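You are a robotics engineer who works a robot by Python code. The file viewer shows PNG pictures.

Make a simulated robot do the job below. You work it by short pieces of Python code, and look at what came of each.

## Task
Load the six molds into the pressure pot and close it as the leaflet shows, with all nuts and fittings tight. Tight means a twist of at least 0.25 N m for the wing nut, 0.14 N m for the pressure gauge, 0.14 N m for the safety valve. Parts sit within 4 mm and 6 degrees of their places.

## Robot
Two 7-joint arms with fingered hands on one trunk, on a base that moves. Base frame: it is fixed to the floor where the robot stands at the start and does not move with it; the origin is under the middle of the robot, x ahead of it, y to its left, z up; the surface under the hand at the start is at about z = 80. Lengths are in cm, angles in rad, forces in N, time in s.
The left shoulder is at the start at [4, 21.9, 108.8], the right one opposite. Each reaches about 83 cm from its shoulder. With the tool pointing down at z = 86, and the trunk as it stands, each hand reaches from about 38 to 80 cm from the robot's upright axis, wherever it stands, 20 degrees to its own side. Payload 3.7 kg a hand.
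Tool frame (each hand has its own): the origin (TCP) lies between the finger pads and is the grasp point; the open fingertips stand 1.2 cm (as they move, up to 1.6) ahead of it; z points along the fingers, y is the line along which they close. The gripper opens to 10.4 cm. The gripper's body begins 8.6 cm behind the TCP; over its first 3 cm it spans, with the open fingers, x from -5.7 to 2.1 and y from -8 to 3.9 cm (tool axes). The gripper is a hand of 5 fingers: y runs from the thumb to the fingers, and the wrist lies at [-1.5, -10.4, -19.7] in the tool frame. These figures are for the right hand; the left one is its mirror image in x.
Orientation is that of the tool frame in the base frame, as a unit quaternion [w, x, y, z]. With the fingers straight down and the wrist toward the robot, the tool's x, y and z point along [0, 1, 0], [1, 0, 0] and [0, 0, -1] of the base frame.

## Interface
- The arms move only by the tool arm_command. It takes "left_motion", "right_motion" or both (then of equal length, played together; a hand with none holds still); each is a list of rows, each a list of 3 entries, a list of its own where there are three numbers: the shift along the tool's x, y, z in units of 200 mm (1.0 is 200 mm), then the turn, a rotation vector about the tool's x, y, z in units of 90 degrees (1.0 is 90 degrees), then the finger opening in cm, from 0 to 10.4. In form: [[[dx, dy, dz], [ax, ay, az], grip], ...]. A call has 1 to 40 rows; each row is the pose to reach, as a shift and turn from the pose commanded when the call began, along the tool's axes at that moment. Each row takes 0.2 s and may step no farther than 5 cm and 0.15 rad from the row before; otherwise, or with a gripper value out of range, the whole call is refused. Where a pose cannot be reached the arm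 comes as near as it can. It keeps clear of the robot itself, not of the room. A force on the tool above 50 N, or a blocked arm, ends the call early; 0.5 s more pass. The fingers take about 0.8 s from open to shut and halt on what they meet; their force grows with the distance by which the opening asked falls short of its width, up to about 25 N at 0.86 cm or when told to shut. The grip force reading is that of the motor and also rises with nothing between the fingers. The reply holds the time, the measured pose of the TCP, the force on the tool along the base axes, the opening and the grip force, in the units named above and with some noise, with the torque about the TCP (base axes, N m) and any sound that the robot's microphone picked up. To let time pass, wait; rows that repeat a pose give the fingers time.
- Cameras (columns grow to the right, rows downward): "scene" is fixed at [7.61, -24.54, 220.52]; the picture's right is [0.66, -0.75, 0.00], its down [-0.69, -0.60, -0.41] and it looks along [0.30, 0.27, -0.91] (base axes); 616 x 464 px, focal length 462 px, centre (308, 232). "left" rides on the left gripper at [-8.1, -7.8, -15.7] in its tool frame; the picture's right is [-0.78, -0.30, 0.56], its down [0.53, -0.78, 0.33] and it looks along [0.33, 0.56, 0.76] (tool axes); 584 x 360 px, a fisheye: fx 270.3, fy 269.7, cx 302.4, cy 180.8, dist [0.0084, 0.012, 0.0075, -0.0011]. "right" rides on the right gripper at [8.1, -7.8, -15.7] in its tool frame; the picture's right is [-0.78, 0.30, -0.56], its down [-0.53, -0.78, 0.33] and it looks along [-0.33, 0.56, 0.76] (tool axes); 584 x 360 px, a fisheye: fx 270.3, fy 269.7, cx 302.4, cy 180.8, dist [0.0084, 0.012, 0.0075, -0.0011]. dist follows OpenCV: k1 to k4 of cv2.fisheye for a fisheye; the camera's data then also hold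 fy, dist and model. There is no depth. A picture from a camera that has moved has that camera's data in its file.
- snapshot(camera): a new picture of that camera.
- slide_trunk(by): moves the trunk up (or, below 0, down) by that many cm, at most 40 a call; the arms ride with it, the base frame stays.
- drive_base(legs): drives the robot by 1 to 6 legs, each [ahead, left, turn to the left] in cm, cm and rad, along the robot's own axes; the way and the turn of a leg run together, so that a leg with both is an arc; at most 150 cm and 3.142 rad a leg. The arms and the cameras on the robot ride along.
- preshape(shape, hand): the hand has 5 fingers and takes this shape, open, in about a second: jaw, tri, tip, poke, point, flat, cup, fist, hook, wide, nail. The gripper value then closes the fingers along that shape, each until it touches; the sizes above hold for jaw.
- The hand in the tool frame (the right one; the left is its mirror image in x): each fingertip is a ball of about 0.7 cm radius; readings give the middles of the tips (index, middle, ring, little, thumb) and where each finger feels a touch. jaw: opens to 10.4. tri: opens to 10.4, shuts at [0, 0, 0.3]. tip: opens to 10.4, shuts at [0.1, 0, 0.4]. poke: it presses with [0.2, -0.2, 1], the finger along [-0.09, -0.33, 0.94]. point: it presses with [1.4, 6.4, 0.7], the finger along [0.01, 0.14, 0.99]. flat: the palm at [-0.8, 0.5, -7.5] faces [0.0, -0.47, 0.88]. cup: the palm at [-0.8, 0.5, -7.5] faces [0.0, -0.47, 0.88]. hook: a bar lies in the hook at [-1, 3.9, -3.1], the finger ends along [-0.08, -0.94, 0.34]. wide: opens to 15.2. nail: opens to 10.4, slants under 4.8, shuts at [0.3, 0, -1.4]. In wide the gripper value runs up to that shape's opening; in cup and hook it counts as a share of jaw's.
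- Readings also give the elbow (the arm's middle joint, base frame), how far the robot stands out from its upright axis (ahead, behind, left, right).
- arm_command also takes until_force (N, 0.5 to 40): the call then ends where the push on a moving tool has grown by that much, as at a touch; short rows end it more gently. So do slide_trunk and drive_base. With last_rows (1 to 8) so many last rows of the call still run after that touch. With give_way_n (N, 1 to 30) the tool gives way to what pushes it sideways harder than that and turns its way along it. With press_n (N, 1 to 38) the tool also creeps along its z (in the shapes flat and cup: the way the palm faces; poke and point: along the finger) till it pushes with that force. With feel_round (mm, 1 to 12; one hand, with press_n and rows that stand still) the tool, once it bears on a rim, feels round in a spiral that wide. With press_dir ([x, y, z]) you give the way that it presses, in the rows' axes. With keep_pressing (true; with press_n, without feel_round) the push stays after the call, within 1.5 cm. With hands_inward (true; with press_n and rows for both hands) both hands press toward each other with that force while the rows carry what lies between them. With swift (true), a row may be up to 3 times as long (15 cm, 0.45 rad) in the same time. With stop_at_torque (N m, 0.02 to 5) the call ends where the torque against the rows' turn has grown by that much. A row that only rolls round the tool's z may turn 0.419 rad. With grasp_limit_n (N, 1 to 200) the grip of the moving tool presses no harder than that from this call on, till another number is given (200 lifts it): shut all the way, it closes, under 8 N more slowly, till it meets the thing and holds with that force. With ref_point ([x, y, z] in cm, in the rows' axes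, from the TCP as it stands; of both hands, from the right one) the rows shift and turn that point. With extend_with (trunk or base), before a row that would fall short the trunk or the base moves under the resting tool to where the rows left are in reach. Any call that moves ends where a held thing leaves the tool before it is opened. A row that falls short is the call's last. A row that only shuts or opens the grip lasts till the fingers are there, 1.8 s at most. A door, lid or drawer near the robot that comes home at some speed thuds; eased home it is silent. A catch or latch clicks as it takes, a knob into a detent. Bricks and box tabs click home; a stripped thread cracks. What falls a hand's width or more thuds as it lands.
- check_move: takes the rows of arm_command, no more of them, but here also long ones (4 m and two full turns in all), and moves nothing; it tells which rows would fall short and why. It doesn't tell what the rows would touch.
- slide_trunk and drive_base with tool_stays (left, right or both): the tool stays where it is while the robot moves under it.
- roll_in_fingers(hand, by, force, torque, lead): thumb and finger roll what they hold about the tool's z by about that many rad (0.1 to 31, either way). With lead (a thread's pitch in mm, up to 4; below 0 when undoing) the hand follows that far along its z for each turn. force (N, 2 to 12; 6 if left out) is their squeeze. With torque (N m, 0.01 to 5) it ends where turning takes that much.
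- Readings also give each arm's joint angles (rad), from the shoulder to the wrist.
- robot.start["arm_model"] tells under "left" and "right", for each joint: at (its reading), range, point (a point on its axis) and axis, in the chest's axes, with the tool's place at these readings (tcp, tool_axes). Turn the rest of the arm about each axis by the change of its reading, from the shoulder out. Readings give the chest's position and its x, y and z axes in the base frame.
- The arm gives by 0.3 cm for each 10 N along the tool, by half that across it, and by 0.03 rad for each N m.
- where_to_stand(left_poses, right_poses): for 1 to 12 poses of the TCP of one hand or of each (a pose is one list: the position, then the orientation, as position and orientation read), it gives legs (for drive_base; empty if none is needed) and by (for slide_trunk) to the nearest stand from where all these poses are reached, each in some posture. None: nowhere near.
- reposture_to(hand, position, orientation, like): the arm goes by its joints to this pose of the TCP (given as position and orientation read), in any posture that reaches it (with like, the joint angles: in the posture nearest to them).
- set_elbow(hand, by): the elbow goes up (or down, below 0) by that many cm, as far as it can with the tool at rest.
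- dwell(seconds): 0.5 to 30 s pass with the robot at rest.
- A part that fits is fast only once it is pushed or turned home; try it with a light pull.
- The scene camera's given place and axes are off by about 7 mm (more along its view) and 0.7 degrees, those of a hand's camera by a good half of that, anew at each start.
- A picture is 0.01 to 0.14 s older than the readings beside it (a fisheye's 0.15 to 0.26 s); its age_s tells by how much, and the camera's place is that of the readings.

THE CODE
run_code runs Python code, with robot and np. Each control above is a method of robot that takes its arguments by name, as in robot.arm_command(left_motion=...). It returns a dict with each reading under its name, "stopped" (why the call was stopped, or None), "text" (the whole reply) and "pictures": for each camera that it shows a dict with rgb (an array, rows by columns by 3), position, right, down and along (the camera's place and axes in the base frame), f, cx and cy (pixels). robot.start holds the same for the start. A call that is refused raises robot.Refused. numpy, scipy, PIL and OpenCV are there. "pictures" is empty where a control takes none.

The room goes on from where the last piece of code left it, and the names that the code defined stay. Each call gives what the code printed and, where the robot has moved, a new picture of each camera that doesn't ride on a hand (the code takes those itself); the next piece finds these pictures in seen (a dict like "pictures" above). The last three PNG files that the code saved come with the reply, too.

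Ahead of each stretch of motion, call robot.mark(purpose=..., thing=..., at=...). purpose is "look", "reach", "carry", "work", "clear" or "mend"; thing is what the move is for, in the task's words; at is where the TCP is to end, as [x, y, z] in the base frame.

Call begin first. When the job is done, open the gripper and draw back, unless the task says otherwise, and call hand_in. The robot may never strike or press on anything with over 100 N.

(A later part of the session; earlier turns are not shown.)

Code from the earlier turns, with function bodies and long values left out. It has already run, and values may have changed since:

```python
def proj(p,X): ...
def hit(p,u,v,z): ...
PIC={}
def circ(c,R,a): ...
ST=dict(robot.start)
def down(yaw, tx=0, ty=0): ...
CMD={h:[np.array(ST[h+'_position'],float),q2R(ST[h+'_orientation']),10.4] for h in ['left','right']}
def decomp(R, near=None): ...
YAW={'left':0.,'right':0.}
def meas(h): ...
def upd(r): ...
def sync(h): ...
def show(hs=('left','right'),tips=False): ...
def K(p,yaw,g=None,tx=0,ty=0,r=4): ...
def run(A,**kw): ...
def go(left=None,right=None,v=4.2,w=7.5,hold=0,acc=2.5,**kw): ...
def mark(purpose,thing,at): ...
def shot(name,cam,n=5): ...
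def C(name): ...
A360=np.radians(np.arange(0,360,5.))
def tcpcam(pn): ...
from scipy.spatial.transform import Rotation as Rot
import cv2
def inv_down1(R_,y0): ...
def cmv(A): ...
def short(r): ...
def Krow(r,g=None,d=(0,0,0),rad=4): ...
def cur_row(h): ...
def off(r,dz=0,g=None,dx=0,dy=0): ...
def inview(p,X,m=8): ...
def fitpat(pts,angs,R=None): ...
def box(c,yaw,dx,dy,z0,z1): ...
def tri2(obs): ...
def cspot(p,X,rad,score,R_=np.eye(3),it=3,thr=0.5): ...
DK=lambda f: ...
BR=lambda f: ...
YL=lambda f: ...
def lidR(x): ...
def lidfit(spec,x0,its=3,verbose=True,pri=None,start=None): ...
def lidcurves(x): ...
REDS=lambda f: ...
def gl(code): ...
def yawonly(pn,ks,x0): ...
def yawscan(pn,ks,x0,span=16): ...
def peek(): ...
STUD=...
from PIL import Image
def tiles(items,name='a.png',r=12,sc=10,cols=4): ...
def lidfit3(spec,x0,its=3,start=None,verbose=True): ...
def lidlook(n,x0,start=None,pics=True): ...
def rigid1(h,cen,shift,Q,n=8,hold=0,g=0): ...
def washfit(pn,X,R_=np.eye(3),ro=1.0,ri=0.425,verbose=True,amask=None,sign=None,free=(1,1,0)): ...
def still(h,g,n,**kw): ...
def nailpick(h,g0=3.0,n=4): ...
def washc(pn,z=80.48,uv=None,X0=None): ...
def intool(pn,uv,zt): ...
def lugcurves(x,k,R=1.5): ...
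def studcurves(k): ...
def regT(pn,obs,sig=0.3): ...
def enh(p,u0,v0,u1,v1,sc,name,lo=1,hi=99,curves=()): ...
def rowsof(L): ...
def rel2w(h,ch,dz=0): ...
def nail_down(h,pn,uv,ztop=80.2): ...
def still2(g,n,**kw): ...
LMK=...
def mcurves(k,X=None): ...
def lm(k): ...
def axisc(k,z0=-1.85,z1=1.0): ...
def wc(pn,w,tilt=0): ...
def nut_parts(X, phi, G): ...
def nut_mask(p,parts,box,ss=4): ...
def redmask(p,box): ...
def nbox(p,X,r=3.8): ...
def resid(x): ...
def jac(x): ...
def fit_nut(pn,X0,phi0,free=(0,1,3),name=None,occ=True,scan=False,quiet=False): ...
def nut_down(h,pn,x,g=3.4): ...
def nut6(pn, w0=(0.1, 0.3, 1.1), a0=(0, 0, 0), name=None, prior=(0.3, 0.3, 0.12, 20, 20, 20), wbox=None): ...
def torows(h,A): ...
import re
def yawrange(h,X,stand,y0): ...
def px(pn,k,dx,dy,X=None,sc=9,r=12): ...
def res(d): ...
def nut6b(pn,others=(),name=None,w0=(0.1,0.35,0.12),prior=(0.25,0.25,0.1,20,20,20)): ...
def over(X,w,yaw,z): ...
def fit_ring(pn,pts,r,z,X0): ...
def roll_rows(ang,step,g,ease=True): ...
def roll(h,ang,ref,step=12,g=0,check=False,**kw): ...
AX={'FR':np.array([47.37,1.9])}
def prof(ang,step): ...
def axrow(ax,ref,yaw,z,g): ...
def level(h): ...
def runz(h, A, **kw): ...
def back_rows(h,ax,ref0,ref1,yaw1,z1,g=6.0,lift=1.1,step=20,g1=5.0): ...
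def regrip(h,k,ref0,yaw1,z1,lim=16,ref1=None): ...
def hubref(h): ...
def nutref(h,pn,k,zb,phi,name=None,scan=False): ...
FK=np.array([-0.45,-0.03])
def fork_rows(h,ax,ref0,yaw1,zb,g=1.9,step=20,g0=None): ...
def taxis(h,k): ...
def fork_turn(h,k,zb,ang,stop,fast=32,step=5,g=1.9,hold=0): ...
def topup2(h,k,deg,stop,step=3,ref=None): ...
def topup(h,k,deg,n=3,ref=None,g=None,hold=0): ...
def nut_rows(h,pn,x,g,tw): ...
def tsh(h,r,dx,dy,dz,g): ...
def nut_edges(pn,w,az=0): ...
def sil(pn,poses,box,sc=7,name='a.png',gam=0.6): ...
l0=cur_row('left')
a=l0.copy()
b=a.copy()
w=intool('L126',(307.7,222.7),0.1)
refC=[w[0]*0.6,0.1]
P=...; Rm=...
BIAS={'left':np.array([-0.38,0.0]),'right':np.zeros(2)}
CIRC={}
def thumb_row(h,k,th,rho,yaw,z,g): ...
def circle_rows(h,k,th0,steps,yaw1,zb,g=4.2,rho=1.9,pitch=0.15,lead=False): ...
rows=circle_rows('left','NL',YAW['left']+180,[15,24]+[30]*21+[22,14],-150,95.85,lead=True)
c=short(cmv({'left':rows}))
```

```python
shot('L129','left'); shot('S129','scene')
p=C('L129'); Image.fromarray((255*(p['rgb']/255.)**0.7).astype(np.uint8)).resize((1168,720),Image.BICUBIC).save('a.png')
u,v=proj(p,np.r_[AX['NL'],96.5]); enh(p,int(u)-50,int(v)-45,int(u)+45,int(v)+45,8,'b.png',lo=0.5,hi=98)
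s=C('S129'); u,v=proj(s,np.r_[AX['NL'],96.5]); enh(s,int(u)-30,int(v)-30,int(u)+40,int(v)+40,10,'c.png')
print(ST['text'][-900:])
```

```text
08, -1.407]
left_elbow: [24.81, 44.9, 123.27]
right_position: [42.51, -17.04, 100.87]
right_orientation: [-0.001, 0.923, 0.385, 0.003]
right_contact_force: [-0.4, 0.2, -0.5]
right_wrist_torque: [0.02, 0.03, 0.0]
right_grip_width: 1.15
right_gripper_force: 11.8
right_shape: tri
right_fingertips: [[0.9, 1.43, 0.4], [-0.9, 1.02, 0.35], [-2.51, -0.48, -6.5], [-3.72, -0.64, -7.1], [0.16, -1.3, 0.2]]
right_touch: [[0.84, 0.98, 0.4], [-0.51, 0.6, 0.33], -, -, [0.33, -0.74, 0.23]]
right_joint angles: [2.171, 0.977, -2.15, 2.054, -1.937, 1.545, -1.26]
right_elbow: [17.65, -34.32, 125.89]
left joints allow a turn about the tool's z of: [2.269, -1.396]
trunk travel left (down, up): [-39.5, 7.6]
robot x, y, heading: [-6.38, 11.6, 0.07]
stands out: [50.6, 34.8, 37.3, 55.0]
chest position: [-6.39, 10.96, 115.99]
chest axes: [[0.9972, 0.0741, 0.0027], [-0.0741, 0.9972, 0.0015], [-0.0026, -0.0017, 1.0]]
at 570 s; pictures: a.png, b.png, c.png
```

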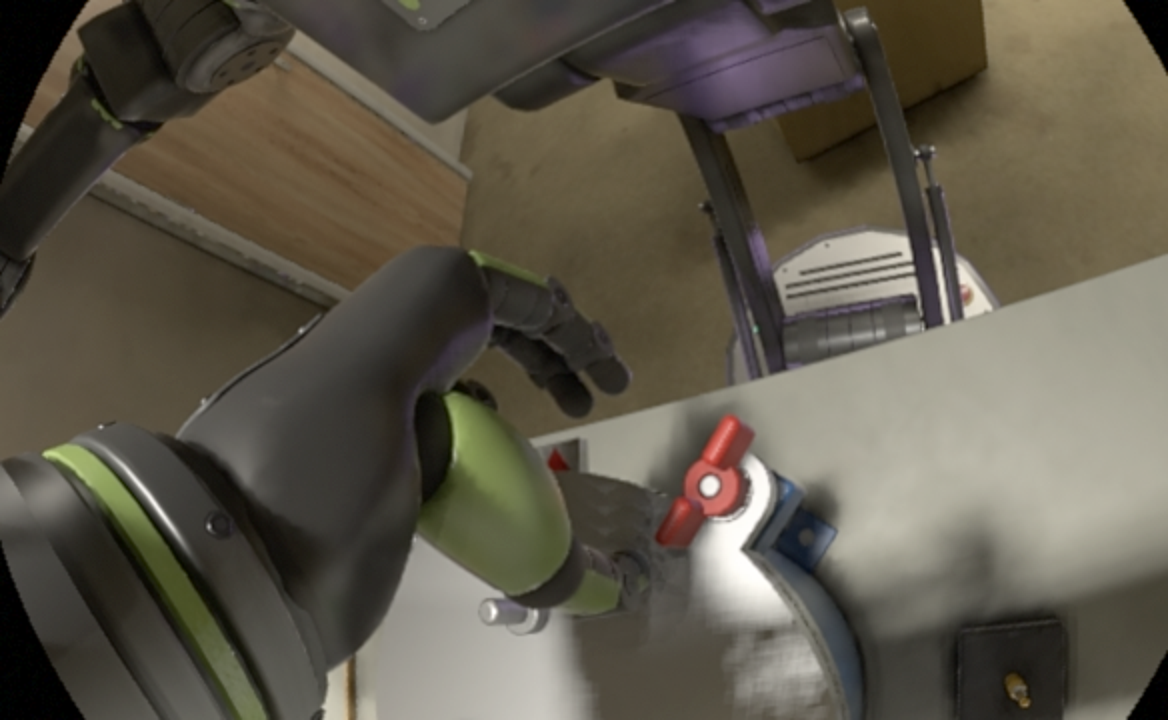

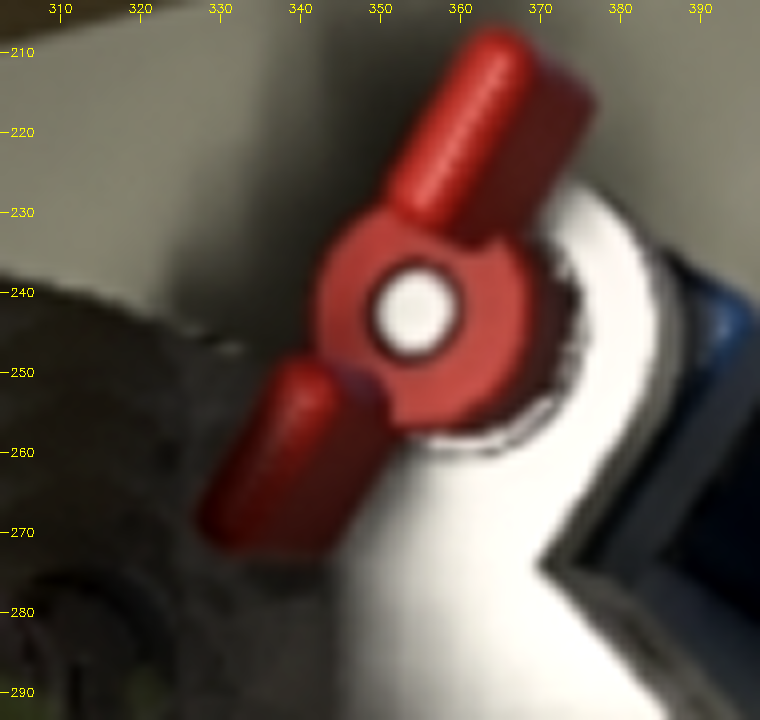

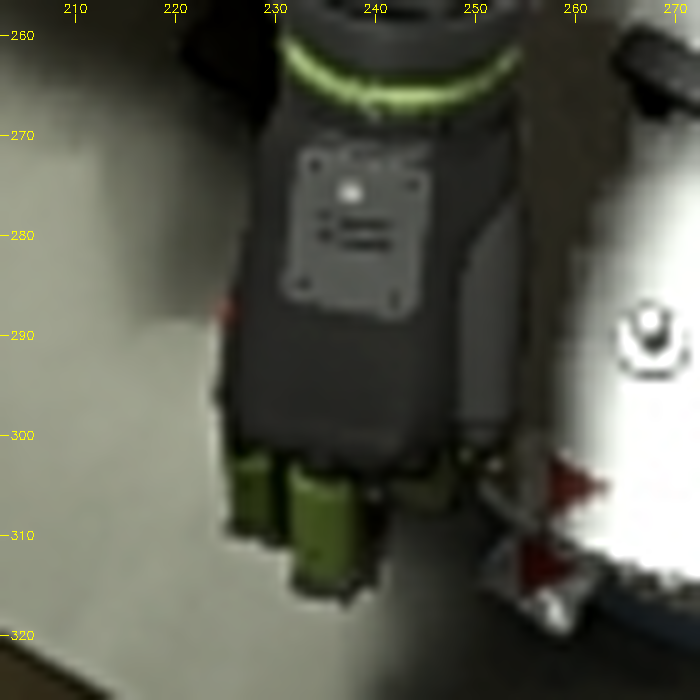

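```python
x=fit_nut('L129',np.r_[AX['NL'],95.7],0,scan=True,name='a.png'); x4=fit_nut('L129',x[:3],x[3],free=(0,1,2,3))
P,Rm=tcpcam('L129'); print(P,Rm.T@(x[:3]-P), decomp(Rm,-150))
a=C('S120')['rgb'].astype(float); b=C('S129')['rgb'].astype(float)
for nm,X in(('black',LMK['black']),('brass',LMK['brass']),('vent',LMK['vent']),('FL',STUD['FL']),('NR',STUD['NR'])):
    u,v=np.round(proj(C('S129'),X)).astype(int); A_=a[v-7:v+8,u-7:u+8].mean(2); B_=b[v-7:v+8,u-7:u+8].mean(2)
    print(nm,np.round(cv2.phaseCorrelate(A_-A_.mean(),B_-B_.mean())[0],2))
Image.fromarray(np.hstack([cv2.resize(z[215:335,215:345].astype(np.uint8),None,fx=4,fy=4,interpolation=cv2.INTER_CUBIC) for z in(a,b)])).save('b.png')
p=C('L129')
Xw,e=fit_ring('L129',[(376,244),(374.5,251),(369,258),(360,261),(374,236)],1.05,95.3,STUD['NL']); print('washer',Xw,e.round(2))
for z in(95.5,95.7,95.9): print(z,hit(p,354.8,242.7,z+0.96).round(2))
```

```text
L129 nut [ 24.37  16.51  95.7  153.15] cost 33.4
L129 nut [ 24.45  16.79  96.35 152.42] cost 27.8
[23.5  13.08 97.56] [-2.54 -2.48  1.86] (np.float64(-149.6423122280532), np.float64(0.5496974640231704), np.float64(0.6694386588061046))
black [1.25 1.12]
brass [0.15 0.26]
vent [ 2.43 -3.2 ]
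FL [2.53 0.92]
NR [0.76 0.5 ]
washer [24.46 16.52 95.3 ] [-0.01 -0.03 -0.01  0.04  0.05]
95.5 [24.39 16.46 96.46]
95.7 [24.42 16.54 96.66]
95.9 [24.44 16.63 96.86]
at 570 s; pictures: a.png, b.png
```

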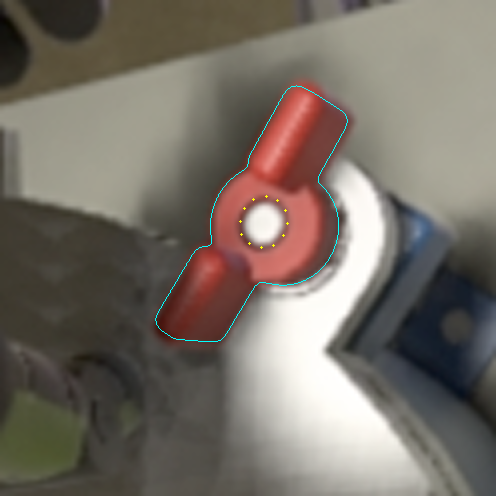

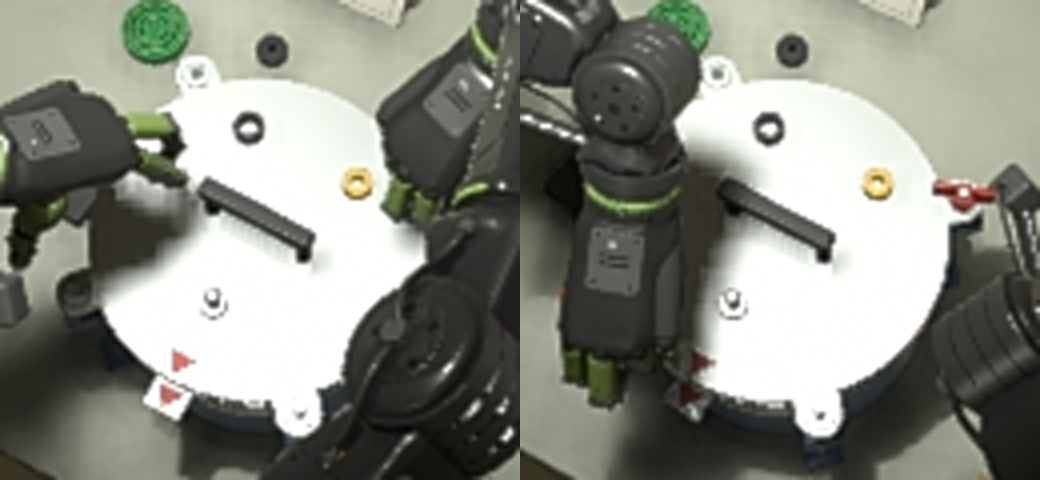

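```python
BIAS['left']=np.zeros(2)
TAB={('left','NL'):[(-75,25.25,16.45),(-150,24.45,16.5),(-255,24.46,16.45)]}
def axat(h,k,yaw):
    T_=np.array(TAB[(h,k)]); w=np.exp(-0.5*((T_[:,0]-yaw)/28)**2)+1e-9*np.exp(-abs(T_[:,0]-yaw)/20); return (w@T_[:,1:])/w.sum()
def frow(h,k,yaw,z,g=1.9,ref=None): return axrow(axat(h,k,yaw),FK if ref is None else ref,yaw,z,g)
def look_nut(h,k,pn,zb,phi,name=None,scan=False,add=True):
    shot(pn,h,3); P,Rm=tcpcam(pn); yaw=decomp(Rm,YAW[h])[0]
    x=fit_nut(pn,np.r_[axat(h,k,yaw),zb],phi,name=name,scan=scan,quiet=True); w=Rm.T@(x[:3]-P); Pm=(P+meas(h)[0])/2; X=Pm+Rm@w
    offs=(x[3]-90-yaw+90)%180-90; print(pn,'yaw',round(yaw),'nut in tool',w.round(2),'axis',X[:2].round(2),'table',axat(h,k,yaw).round(2),'phi',round(x[3]%180,1),'offset',round(offs,1))
    if add: TAB[(h,k)].append((yaw,X[0],X[1]))
    return w,x[3],offs
l0=cur_row('left'); e=frow('left','NL',-139,99.7)
mark('mend','wing nut',e[:3])
go(left=[Krow(l0,4,(0,-0.3,1.9),1),K(e[:3],-139,1.9)],hold=2); show('left',True)
look_nut('left','NL','L130',95.75,153,'a.png')
```

```text
t 572.1 stopped: None | base [-6.37, 11.59, 0.07] chest z 115.86
left p [25.1  16.21 99.68] ypt [-138.6    0.7    0.8] cmd-p [-0.32 -0.07  0.02] F [0.3, -0.1, 0.1] T [-0.01, 0.0, 0.04] w 1.9 gf 0.0 q [ 1.87  0.51 -1.81  1.89  2.41 -1.18 -1.34] elb [22.74, 49.01, 123.79]
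  tips [[-0.73, 1.37, 0.27], [0.94, 1.46, 0.17], [2.49, -0.71, -5.71], [3.54, -0.89, -6.43], [0.01, -1.13, 0.07]]
  >> left_mean force: [0.06, 0.06, 0.0]
  >> right_mean force: [0.16, -0.4, -0.41]
  >> right_touch: [[0.72, 0.98, 0.44], [-0.54, 0.65, 0.32], -, -, [0.34, -0.7, 0.19]]
  >> left joints allow a turn about the tool's z of: [2.269, -1.222]
L130 yaw -139 nut in tool [-0.48 -0.12  3.81] axis [24.94 16.68] table [24.51 16.5 ] phi 157.0 offset 25.6
at 572 s; pictures: scene, a.png
```

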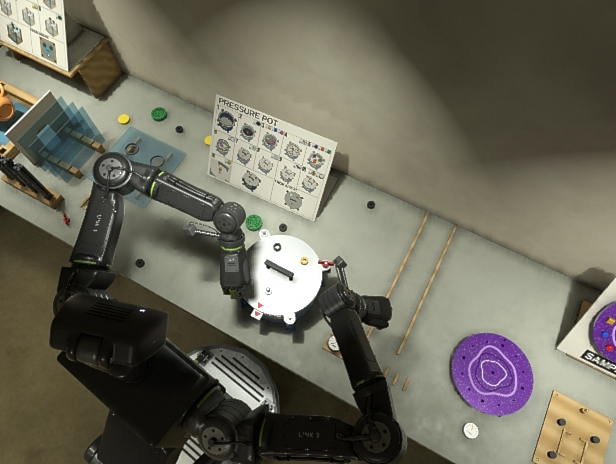

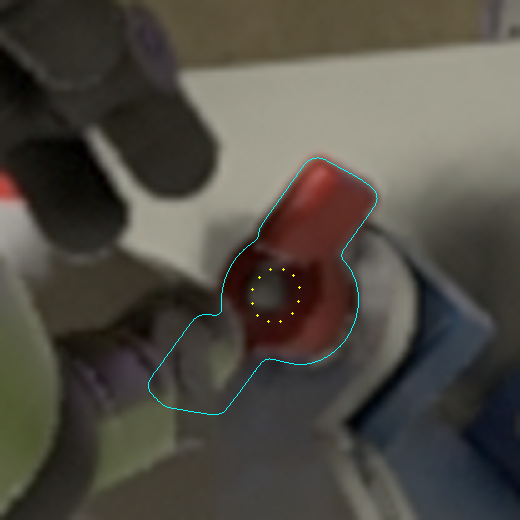

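```python
TAB[('left','NL')]=[(-75,25.15,16.45),(-139,24.58,16.56),(-255,24.65,16.45)]
def look_nut(h,k,pn,zb,phi,name=None,scan=False,add=True):
    shot(pn,h,3); P,Rm=tcpcam(pn); yaw=decomp(Rm,YAW[h])[0]
    x=fit_nut(pn,np.r_[axat(h,k,yaw),zb],phi,name=name,scan=scan,quiet=True); w=Rm.T@(x[:3]-P); X=CMD[h][0]+Rm@w
    offs=(x[3]-90-yaw+90)%180-90; print(pn,'yaw',round(yaw),'nut in tool',w.round(2),'axis(cmd)',X[:2].round(2),'axis(pic)',x[:2].round(2),'table',axat(h,k,yaw).round(2),'phi',round(x[3]%180,1),'offset',round(offs,1))
    if add: TAB[(h,k)].append((yaw,X[0],X[1]))
    return w,x[3],offs
def taxis(h,k):
    P=meas(h)[0]; F=np.array(ST[h+'_contact_force']); T_=np.array(ST[h+'_wrist_torque']); r_=-(meas(h)[1]@np.r_[FK,0])[:2]/100
    return round(T_[2]+r_[0]*F[1]-r_[1]*F[0],3)
def fwd(h,k,zb,yaw1,stop=0.17,step=14,lower=True):
    y0=YAW[h]; rows=[]
    if lower: rows=[frow(h,k,y0,zb+3.0),frow(h,k,y0,zb+2.15)]
    f=prof(yaw1-y0,step); rows+=[frow(h,k,y0+(yaw1-y0)*s,zb+2.0-0.08*s) for s in f]
    r=runz(h,np.array(rows),swift=True,stop_at_torque=stop)
    print(h,k,'to yaw',round(decomp(meas(h)[1],YAW[h])[0],1),'torque',taxis(h,k),'F',ST[h+'_contact_force'],'stopped',bool(r['stopped']),'tips',np.round(ST[h+'_fingertips'],1)[[0,1,4]].tolist(),[l for l in r['text'].split('\n') if l.startswith(h+'_touch') or 'sound' in l]); return r
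def back(h,k,zb,yaw1,step=22):
    y0=YAW[h]; zt=zb+4.0; rows=[frow(h,k,y0+4,zb+2.6),frow(h,k,y0+12,zb+3.6)]
    f=prof(yaw1-y0-12,step)[1:]; rows+=[frow(h,k,y0+12+(yaw1-y0-12)*s,zt) for s in f]
    return runz(h,np.array(rows),swift=True)
mark('work','wing nut',frow('left','NL',-268,97.7)[:3])
try:
    fwd('left','NL',95.75,-268); look_nut('left','NL','L131',95.7,-268+90+45,'a.png',add=False)
except robot.Refused as e: print('refused',e)
```

```text
left NL to yaw -267.8 torque 0.116 F [-2.2, 3.1, 1.2] stopped False tips [[-1.0, 1.7, 0.5], [0.9, 1.6, 0.3], [0.1, -1.7, 0.3]] ['left_touch: [[-1.25, 1.26, 0.42], -, -, -, [0.41, -1.3, 0.25]]']
L131 yaw -268 nut in tool [-0.37  0.17  1.89] axis(cmd) [24.59 16.64] axis(pic) [24.84 16.9 ] table [24.65 16.45] phi 53.4 offset 51.2
at 577 s; pictures: scene, a.png
```

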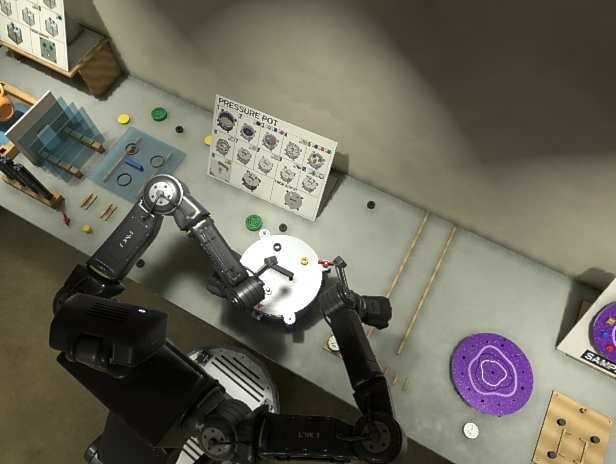

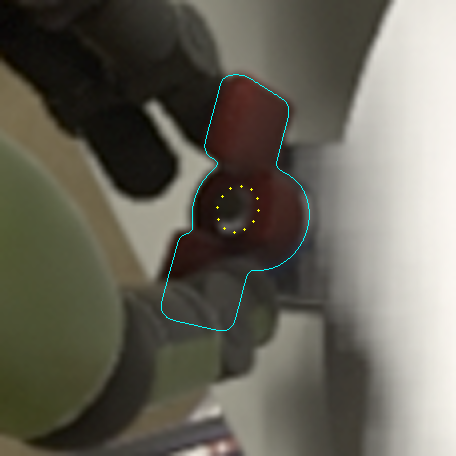

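```python
TAB[('left','NL')].append((-268,24.62,16.55))
mark('work','wing nut',frow('left','NL',-61,97.7)[:3])
back('left','NL',95.7,-61)
look_nut('left','NL','L132',95.7,53.4,'a.png'); show('left')
```

```text
L132 yaw -64 nut in tool [-0.98 -0.31  3.94] axis(cmd) [25.06 16.56] axis(pic) [24.95 16.52] table [25.13 16.45] phi 50.7 offset 24.4
t 580.5 stopped: None | base [-6.37, 11.6, 0.072] chest z 115.92
left p [26.   16.73 99.64] ypt [-63.8  -0.7   0.8] cmd-p [0. 0. 0.] F [-0.5, 0.4, -0.2] T [0.03, 0.02, -0.02] w 1.81 gf 0.1 q [ 2.61  0.34 -2.56  2.36  1.6  -0.04  0.61] elb [12.47, 43.89, 141.21]
  >> left hand out of reach, approached as far as the arm can: row 12 (row 12: joint 3 at its end (1 is at the shoulder); short by 0.1 cm and 0.052 rad)
  >> right_touch: [[0.73, 0.98, 0.37], [-0.59, 0.52, 0.34], -, -, [0.22, -0.74, 0.17]]
  >> left joints allow a turn about the tool's z of: [0.0, 0.0]
at 580 s; pictures: scene, a.png
```

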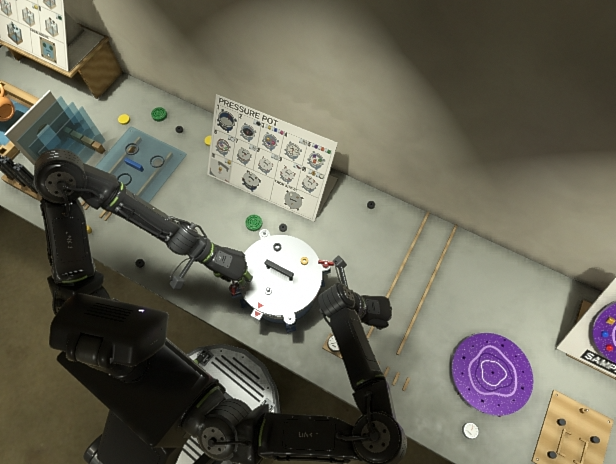

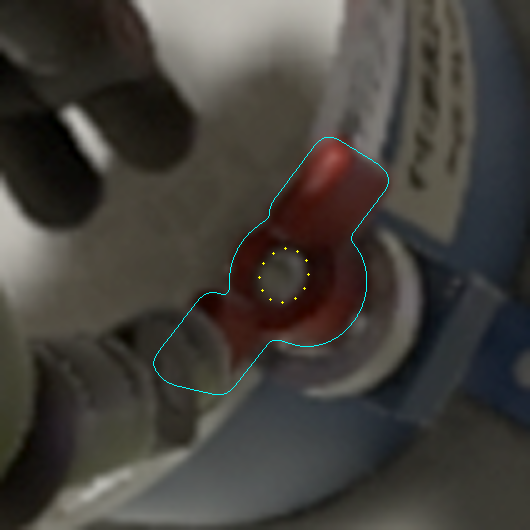

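```python
def fwd_rows(h,k,zb,yaw1,step=14,lower=True,y0=None):
    y0=YAW[h] if y0 is None else y0; rows=[]
    if lower: rows=[frow(h,k,y0,zb+3.6),frow(h,k,y0,zb+2.8),frow(h,k,y0,zb+2.1)]
    f=prof(yaw1-y0,step); rows+=[frow(h,k,y0+(yaw1-y0)*s,zb+2.0-0.08*s) for s in f]
    return np.array(rows)
print(short(cmv({'left':fwd_rows('left','NL',95.7,-268)})))
```

```text
every row is in reach
at 580 s; pictures: scene
```

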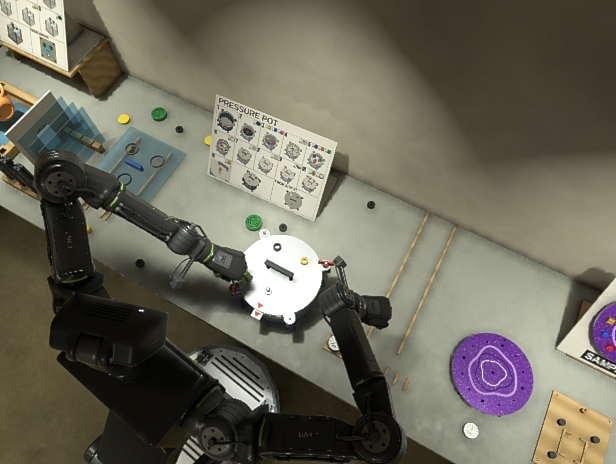

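```python
def fwd(h,k,zb,yaw1,stop=0.2,step=14,lower=True,y0=None):
    r=runz(h,fwd_rows(h,k,zb,yaw1,step,lower,y0),swift=True,stop_at_torque=stop)
    print(h,k,'to yaw',round(decomp(meas(h)[1],YAW[h])[0],1),'torque',taxis(h,k),'F',ST[h+'_contact_force'],'stopped',bool(r['stopped']),'tips',np.round(ST[h+'_fingertips'],1)[[0,1,4]].tolist(),[l for l in r['text'].split('\n') if l.startswith(h+'_touch') or 'sound' in l or 'short' in l]); return r
def runz(h,A,**kw):
    # rows [x,y,z,yaw,_,_,g]; swift calls also take out any tilt, plain ones are pure rolls
    p0,R0_,_=CMD[h]; y0=YAW[h]=inv_down1(R0_,YAW[h])[0]
    if kw.get('swift'): rows=torows(h,A)
    else: rows=[[((a[:3]-p0)@R0_/20).tolist(),[0,0,float((y0-a[3])/90)],float(a[6])] for a in A]
    r=upd(robot.arm_command(**{h+'_motion':rows},**kw)); k=len(A)
    if r['stopped']:
        m=re.search(r'row (\d+)',r['stopped']); k=int(m.group(1)) if m else k
    e=A[k-1]; YAW[h]=e[3]; CMD[h]=[e[:3].copy(),down(e[3]) if kw.get('swift') else R0_@Rot.from_rotvec([0,0,np.radians(y0-e[3])]).as_matrix(),float(e[6])]
    if r['stopped'] or any(q in kw for q in('press_n','give_way_n','ref_point')) or 'short' in r['text']: sync(h)
    return r
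mark('work','wing nut',frow('left','NL',-270,97.7)[:3])
fwd('left','NL',95.7,-270,y0=-66); look_nut('left','NL','L133',95.65,50,'a.png',add=False); show('left')
```

```text
left NL to yaw -269.9 torque 0.133 F [4.7, -0.9, -1.2] stopped False tips [[-0.9, 1.5, 0.5], [0.9, 1.6, 0.3], [0.3, -1.6, 0.3]] ['left_touch: [[-1.24, 1.06, 0.37], -, -, -, [0.73, -1.21, 0.34]]']
L133 yaw -270 nut in tool [-0.66  0.19  1.98] axis(cmd) [24.85 16.74] axis(pic) [24.9  16.65] table [24.63 16.5 ] phi 42.7 offset 42.5
t 587.3 stopped: None | base [-6.37, 11.59, 0.07] chest z 115.62
left p [24.29 16.43 97.75] ypt [-269.9   -0.3   -0. ] cmd-p [-0.11  0.1  -0.13] F [4.7, -0.9, -1.2] T [0.01, -0.01, 0.13] w 1.75 gf 0.0 q [ 1.91  0.01 -1.78  1.93  1.96 -1.9  -2.93] elb [26.21, 34.06, 125.87]
  >> left_touch: [[-1.24, 1.06, 0.37], -, -, -, [0.73, -1.21, 0.34]]
  >> right_touch: [[0.75, 1.06, 0.42], [-0.45, 0.84, 0.3], -, -, [0.32, -0.58, 0.24]]
  >> left joints allow a turn about the tool's z of: [0.175, -3.316]
at 588 s; pictures: scene, a.png
```

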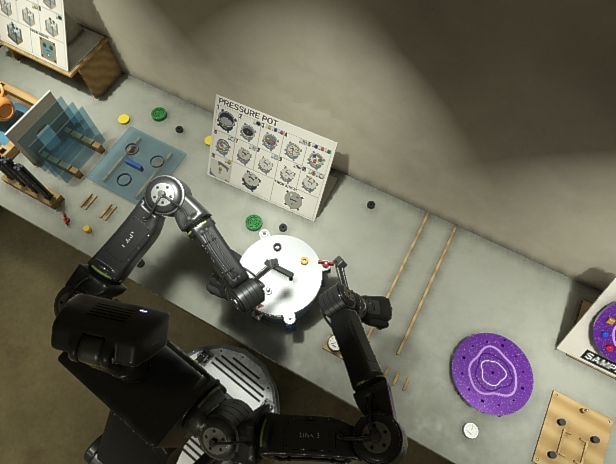

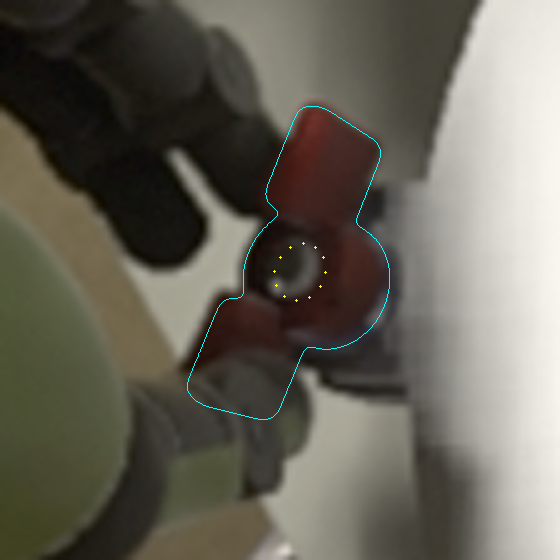

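```python
def crp(pn,box,sc=9,gam=0.55,mx=None):
    u0,v0,u1,v1=box; w=C(pn)['rgb'][v0:v1,u0:u1].astype(float); mx=mx or np.percentile(w,90)
    im=cv2.resize((255*np.clip(w/mx,0,1)**gam).astype(np.uint8),None,fx=sc,fy=sc,interpolation=cv2.INTER_CUBIC)
    for u in range((u0+9)//10*10,u1,10): cv2.putText(im,str(u),(int((u-u0+.5)*sc)-12,12),cv2.FONT_HERSHEY_SIMPLEX,0.4,(255,255,0),1); cv2.line(im,(int((u-u0+.5)*sc),14),(int((u-u0+.5)*sc),22),(255,255,0))
    for v in range((v0+9)//10*10,v1,10): cv2.putText(im,str(v),(10,int((v-v0+.5)*sc)+4),cv2.FONT_HERSHEY_SIMPLEX,0.4,(255,255,0),1); cv2.line(im,(0,int((v-v0+.5)*sc)),(8,int((v-v0+.5)*sc)),(255,255,0))
    cv2.putText(im,pn,(im.shape[1]-50,im.shape[0]-6),cv2.FONT_HERSHEY_SIMPLEX,0.5,(0,255,255),1); return im
def crps(L,name='a.png',cols=2,**kw):
    ims=[]
    for pn,X in L:
        u,v=proj(C(pn),X).astype(int); ims.append(crp(pn,(u-28,v-26,u+28,v+26),**kw))
    while len(ims)%cols: ims.append(0*ims[0])
    Image.fromarray(np.vstack([np.hstack(ims[i:i+cols]) for i in range(0,len(ims),cols)])).save(name)
X=np.array([24.95,16.55,96.1]); crps([('L126',X),('L130',X),('L132',X),('L133',X)])
```

```text
at 588 s; pictures: a.png
```

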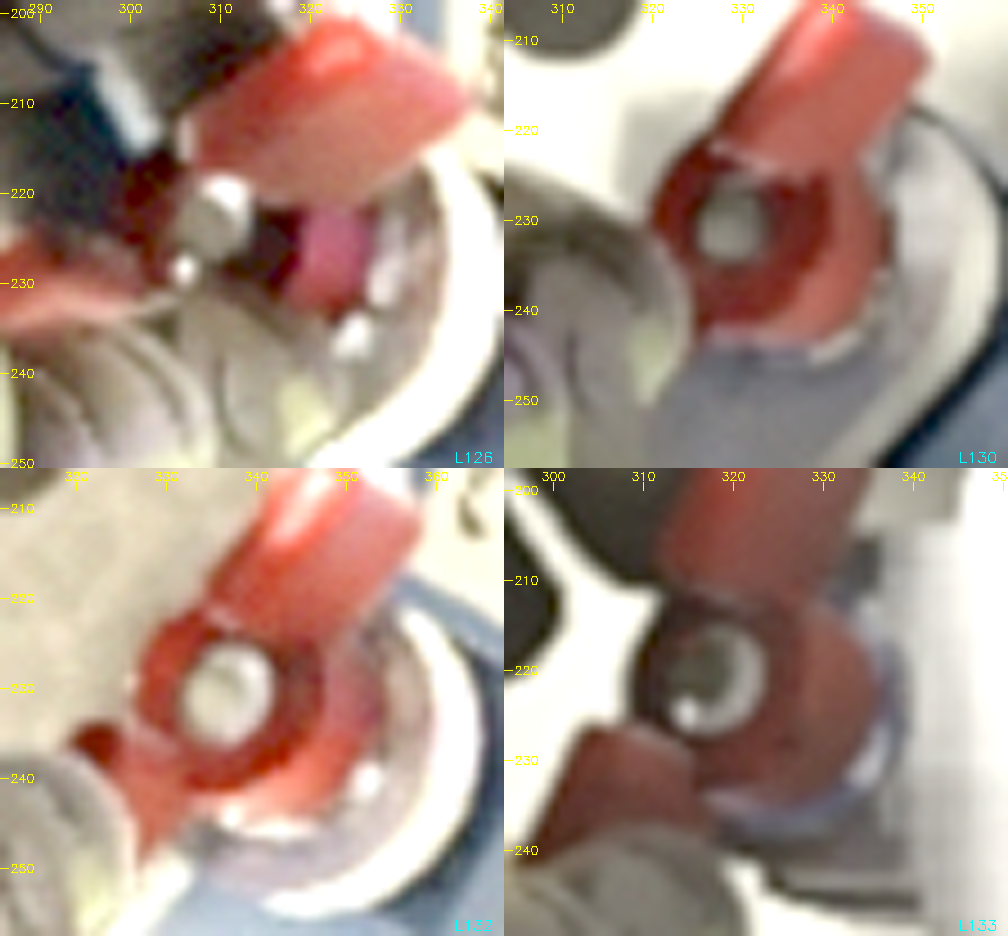

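```python
TAB[('left','NL')].append((-270,24.8,16.65))
mark('work','wing nut',frow('left','NL',-270,97.6)[:3])
r=back('left','NL',95.6,-71); print([l for l in r['text'].split('\n') if 'short' in l], ST['left_elbow'])
w,phi,offs=look_nut('left','NL','L134',95.6,45,'a.png')
if abs(w[0]-FK[0])<0.6 and abs(w[1])<0.5 and -10<offs<33:
    fwd('left','NL',95.6,-270); look_nut('left','NL','L135',95.5,YAW['left']+135,'b.png',add=False); show('left')
```

```text
[] [14.14, 49.59, 136.26]
L134 yaw -71 nut in tool [-0.48 -0.09  4.08] axis(cmd) [25.05 16.55] axis(pic) [24.97 16.45] table [25.09 16.5 ] phi 42.0 offset 23.2
left NL to yaw -270.0 torque 0.148 F [3.7, 0.1, 1.3] stopped False tips [[-0.9, 2.0, 0.4], [1.0, 1.4, 0.3], [-0.4, -1.6, 0.2]] ['left_touch: [[-1.3, 1.63, 0.36], -, -, -, [-0.08, -1.42, 0.23]]']
L135 yaw -270 nut in tool [-0.59  0.31  2.03] axis(cmd) [24.82 16.9 ] axis(pic) [24.69 16.84] table [24.69 16.55] phi 60.6 offset 60.4
t 597.0 stopped: None | base [-6.37, 11.59, 0.07] chest z 115.65
left p [24.34 16.56 97.48] ypt [-270.    -0.2    0.3] cmd-p [-0.1   0.02  0.04] F [3.7, 0.1, 1.3] T [0.04, -0.01, 0.15] w 2.01 gf 3.7 q [ 1.91  0.01 -1.78  1.94  1.95 -1.9  -2.94] elb [26.27, 33.67, 125.68]
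  >> left_touch: [[-1.3, 1.63, 0.36], -, -, -, [-0.08, -1.42, 0.23]]
  >> right_touch: [[0.72, 1.04, 0.36], [-0.43, 0.61, 0.28], -, -, [0.2, -0.67, 0.22]]
  >> left joints allow a turn about the tool's z of: [0.175, -3.316]
at 597 s; pictures: scene, a.png, b.png
```

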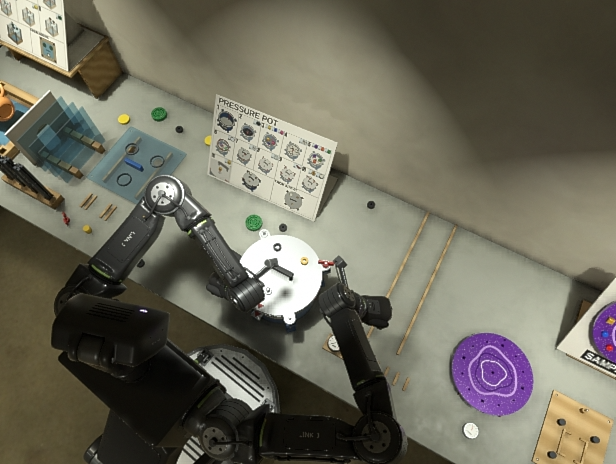

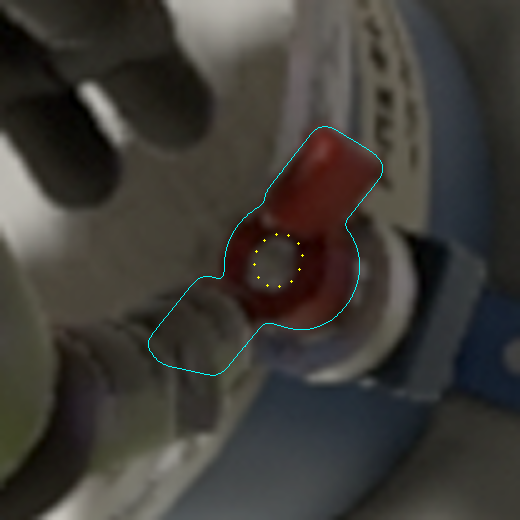

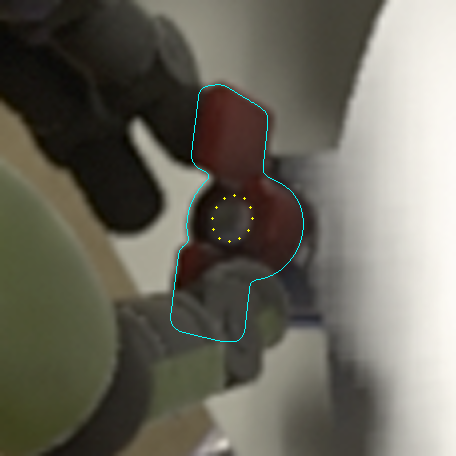

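```python
TAB[('left','NL')].append((-270,24.8,16.85))
def back_rows2(h,k,zb,yaw1,step=22,g=1.9):
    y0=YAW[h]; zt=zb+4.0; rows=[frow(h,k,y0+6,zb+2.4,g+0.3),frow(h,k,y0+16,zb+3.6,g+0.3)]
    f=prof(yaw1-y0-16,step)[1:]; rows+=[frow(h,k,y0+16+(yaw1-y0-16)*s,zt,g) for s in f]
    return np.array(rows)
for y in(-52,-58):
  for st in(22,14): print(y,st,short(cmv({'left':back_rows2('left','NL',95.5,y,st)})))
```

```text
-52 22 every row is in reach
-52 14 every row is in reach
-58 22 every row is in reach
-58 14 every row is in reach
at 597 s; pictures: scene
```

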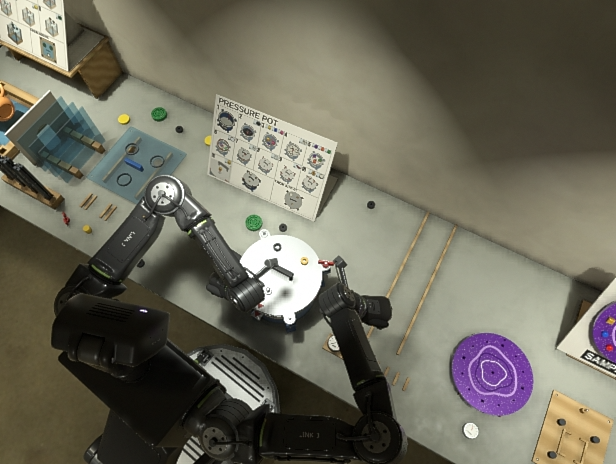

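```python
mark('work','wing nut',frow('left','NL',-54,99.5)[:3])
r=runz('left',back_rows2('left','NL',95.5,-54,15,g=1.7),swift=True); print([l for l in r['text'].split('\n') if 'short' in l], ST['left_elbow'],ST['left_joint angles'])
w,phi,offs=look_nut('left','NL','L136',95.5,60,'a.png')
```

```text
[] [14.66, 49.6, 135.63] [2.403, 0.543, -2.292, 2.414, 1.279, -0.449, 1.005]
L136 yaw -54 nut in tool [-0.37 -0.09  3.9 ] axis(cmd) [25.1  16.61] axis(pic) [24.91 16.54] table [25.08 16.52] phi 54.3 offset 18.5
at 602 s; pictures: scene, a.png
```

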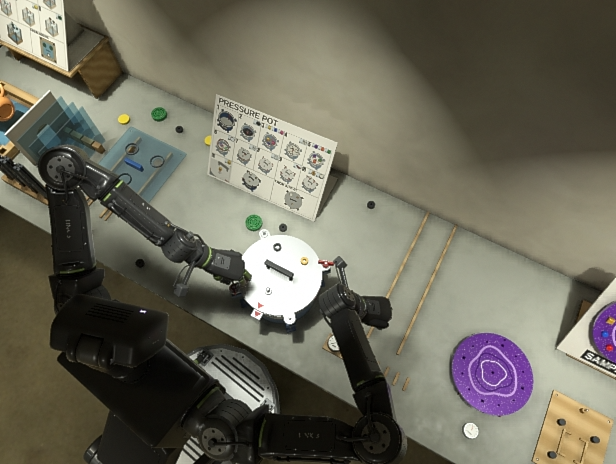

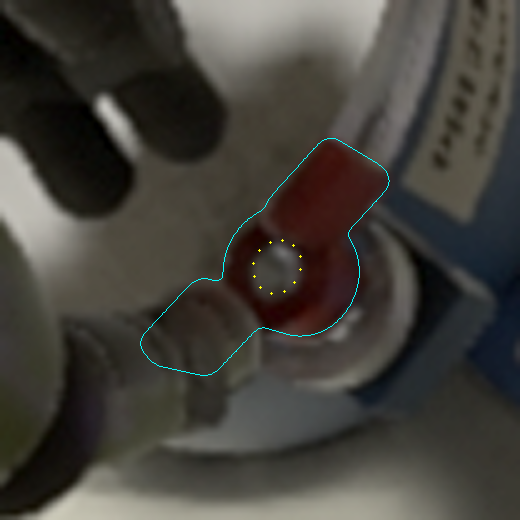

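```python
def final_stroke(h,k,zb,yaw1,stop=0.33,g=1.7,step=6.5,lower=True):
    y0=YAW[h]; rows=[]
    if lower: rows=[frow(h,k,y0,zb+3.2,g),frow(h,k,y0,zb+2.3,g)]
    n=min(int(np.ceil((y0-yaw1)/step)),40-len(rows)); rows+=[frow(h,k,max(y0-step*(i+1),yaw1),zb+1.95,g) for i in range(n)]
    r=runz(h,np.array(rows),stop_at_torque=stop)
    print(h,k,'from',round(y0),'to yaw',round(decomp(meas(h)[1],YAW[h])[0],1),'torque',taxis(h,k),'F',ST[h+'_contact_force'],'stopped',r['stopped'],'tips',np.round(ST[h+'_fingertips'],1)[[0,1,4]].tolist(),[l for l in r['text'].split('\n') if l.startswith(h+'_touch') or 'sound' in l or 'short' in l]); return r
mark('work','wing nut',frow('left','NL',-200,97.4)[:3])
final_stroke('left','NL',95.42,-268)
look_nut('left','NL','L137',95.35,YAW['left']+140,'b.png',add=False); show('left')
```

```text
left NL from -54 to yaw -267.8 torque 0.176 F [0.5, 0.8, -0.3] stopped None tips [[-0.8, 1.8, 0.5], [0.9, 1.2, 0.3], [-0.7, -1.5, 0.2]] ['left_touch: [[-1.24, 1.77, 1.24], -, -, -, [-0.32, -1.58, 1.0]]']
L137 yaw -268 nut in tool [-0.68  0.2   2.04] axis(cmd) [24.95 16.87] axis(pic) [24.89 16.83] table [24.72 16.63] phi 73.5 offset 71.3
t 610.6 stopped: None | base [-6.37, 11.59, 0.07] chest z 116.01
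left p [24.31 16.64 97.43] ypt [-267.8   -0.1   -0.1] cmd-p [-0.04  0.   -0.06] F [0.5, 0.8, -0.3] T [0.04, -0.04, 0.18] w 1.59 gf 1.7 q [ 1.88  0.02 -1.78  1.93  1.95 -1.9  -2.9 ] elb [26.3, 34.29, 125.06]
  >> left_touch: [[-1.24, 1.77, 1.24], -, -, -, [-0.32, -1.58, 1.0]]
  >> right_touch: [[0.64, 1.05, 0.42], [-0.55, 0.66, 0.3], -, -, [0.34, -0.57, 0.29]]
  >> left joints allow a turn about the tool's z of: [0.175, -3.316]
at 611 s; pictures: scene, b.png
```

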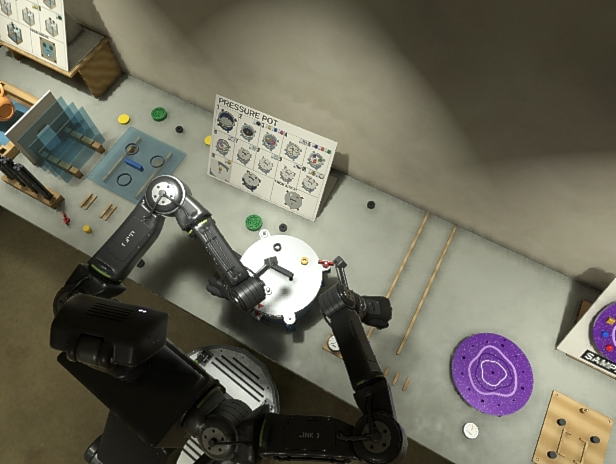

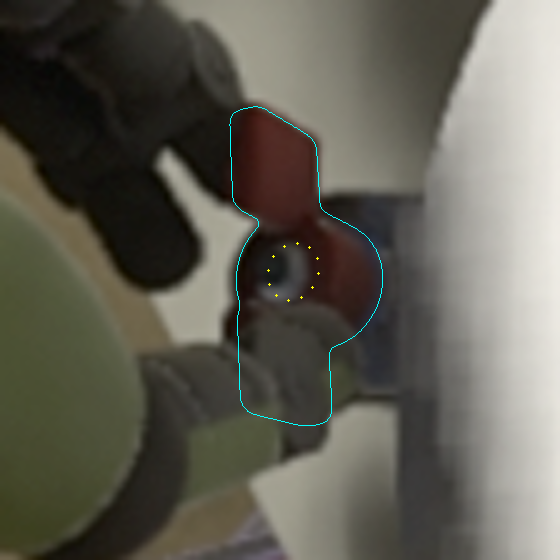

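```python
XD=np.array([7.0,80.6,80.15])
s=C('S129'); Image.fromarray(s['rgb'][60:300,0:200]).resize((800,960),Image.BICUBIC).save('a.png')
for n,p in PIC.items():
    try:
        if p['cam']!='scene' and inview(C(n),XD+[0,0,1],5): print(n,round(np.linalg.norm(C(n)['position']-XD)),proj(C(n),XD).round(),end='; ')
    except Exception as e: pass
print()
for uv in((64,197),(55,208),(40,200),(2,172),(18,165)): print(uv,hit(s,*uv,80.2).round(1),hit(s,*uv,82.5).round(1))
print('weight',hit(s,87,229,81.5))
```

```text
R47 85 [ 7. 57.]; R48 85 [23. 47.]; R49 85 [23. 47.]; R50 85 [23. 47.]; L72 91 [128. 343.]; L73 90 [117. 347.]; L74 92 [135. 348.]; R120 104 [491. 302.]; R121 105 [482. 231.]; L127 82 [264.  31.]; L131 83 [229.  67.]; L133 83 [227.  74.]; L135 83 [227.  73.]; L137 83 [232.  67.]; 
(64, 197) [11.8 88.7 80.2] [11.7 86.9 82.5]
(55, 208) [ 7.2 87.5 80.2] [ 7.2 85.7 82.5]
(40, 200) [ 5.7 93.9 80.2] [ 5.7 92.  82.5]
(2, 172) [  3.5 113.3  80.2] [  3.6 111.1  82.5]
(18, 165) [  8.9 111.6  80.2] [  8.9 109.4  82.5]
weight [ 9.41 72.1  81.5 ]
at 611 s; pictures: a.png
```

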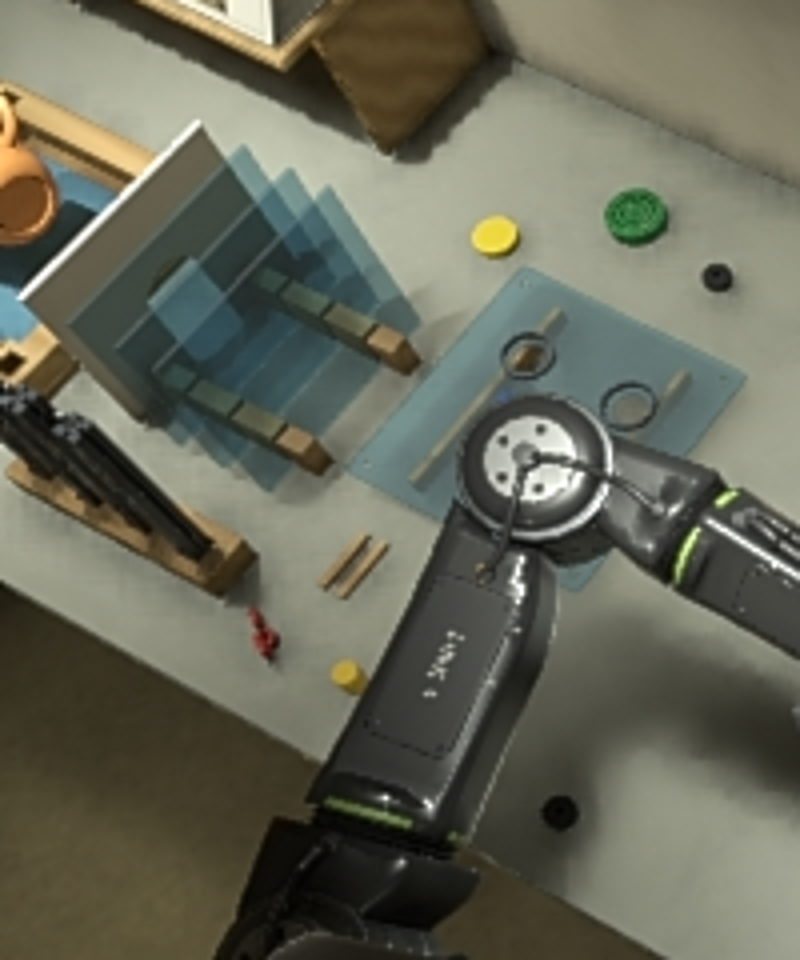

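```python
p=C('L137'); enh(p,150,0,330,110,6,'a.png',lo=0.5,hi=99.5,curves=[circ(XD,1,A360[::10])])
enh(s,0,130,130,240,8,'b.png',lo=0.5,hi=99.5)
```

```text
at 611 s; pictures: a.png, b.png
```

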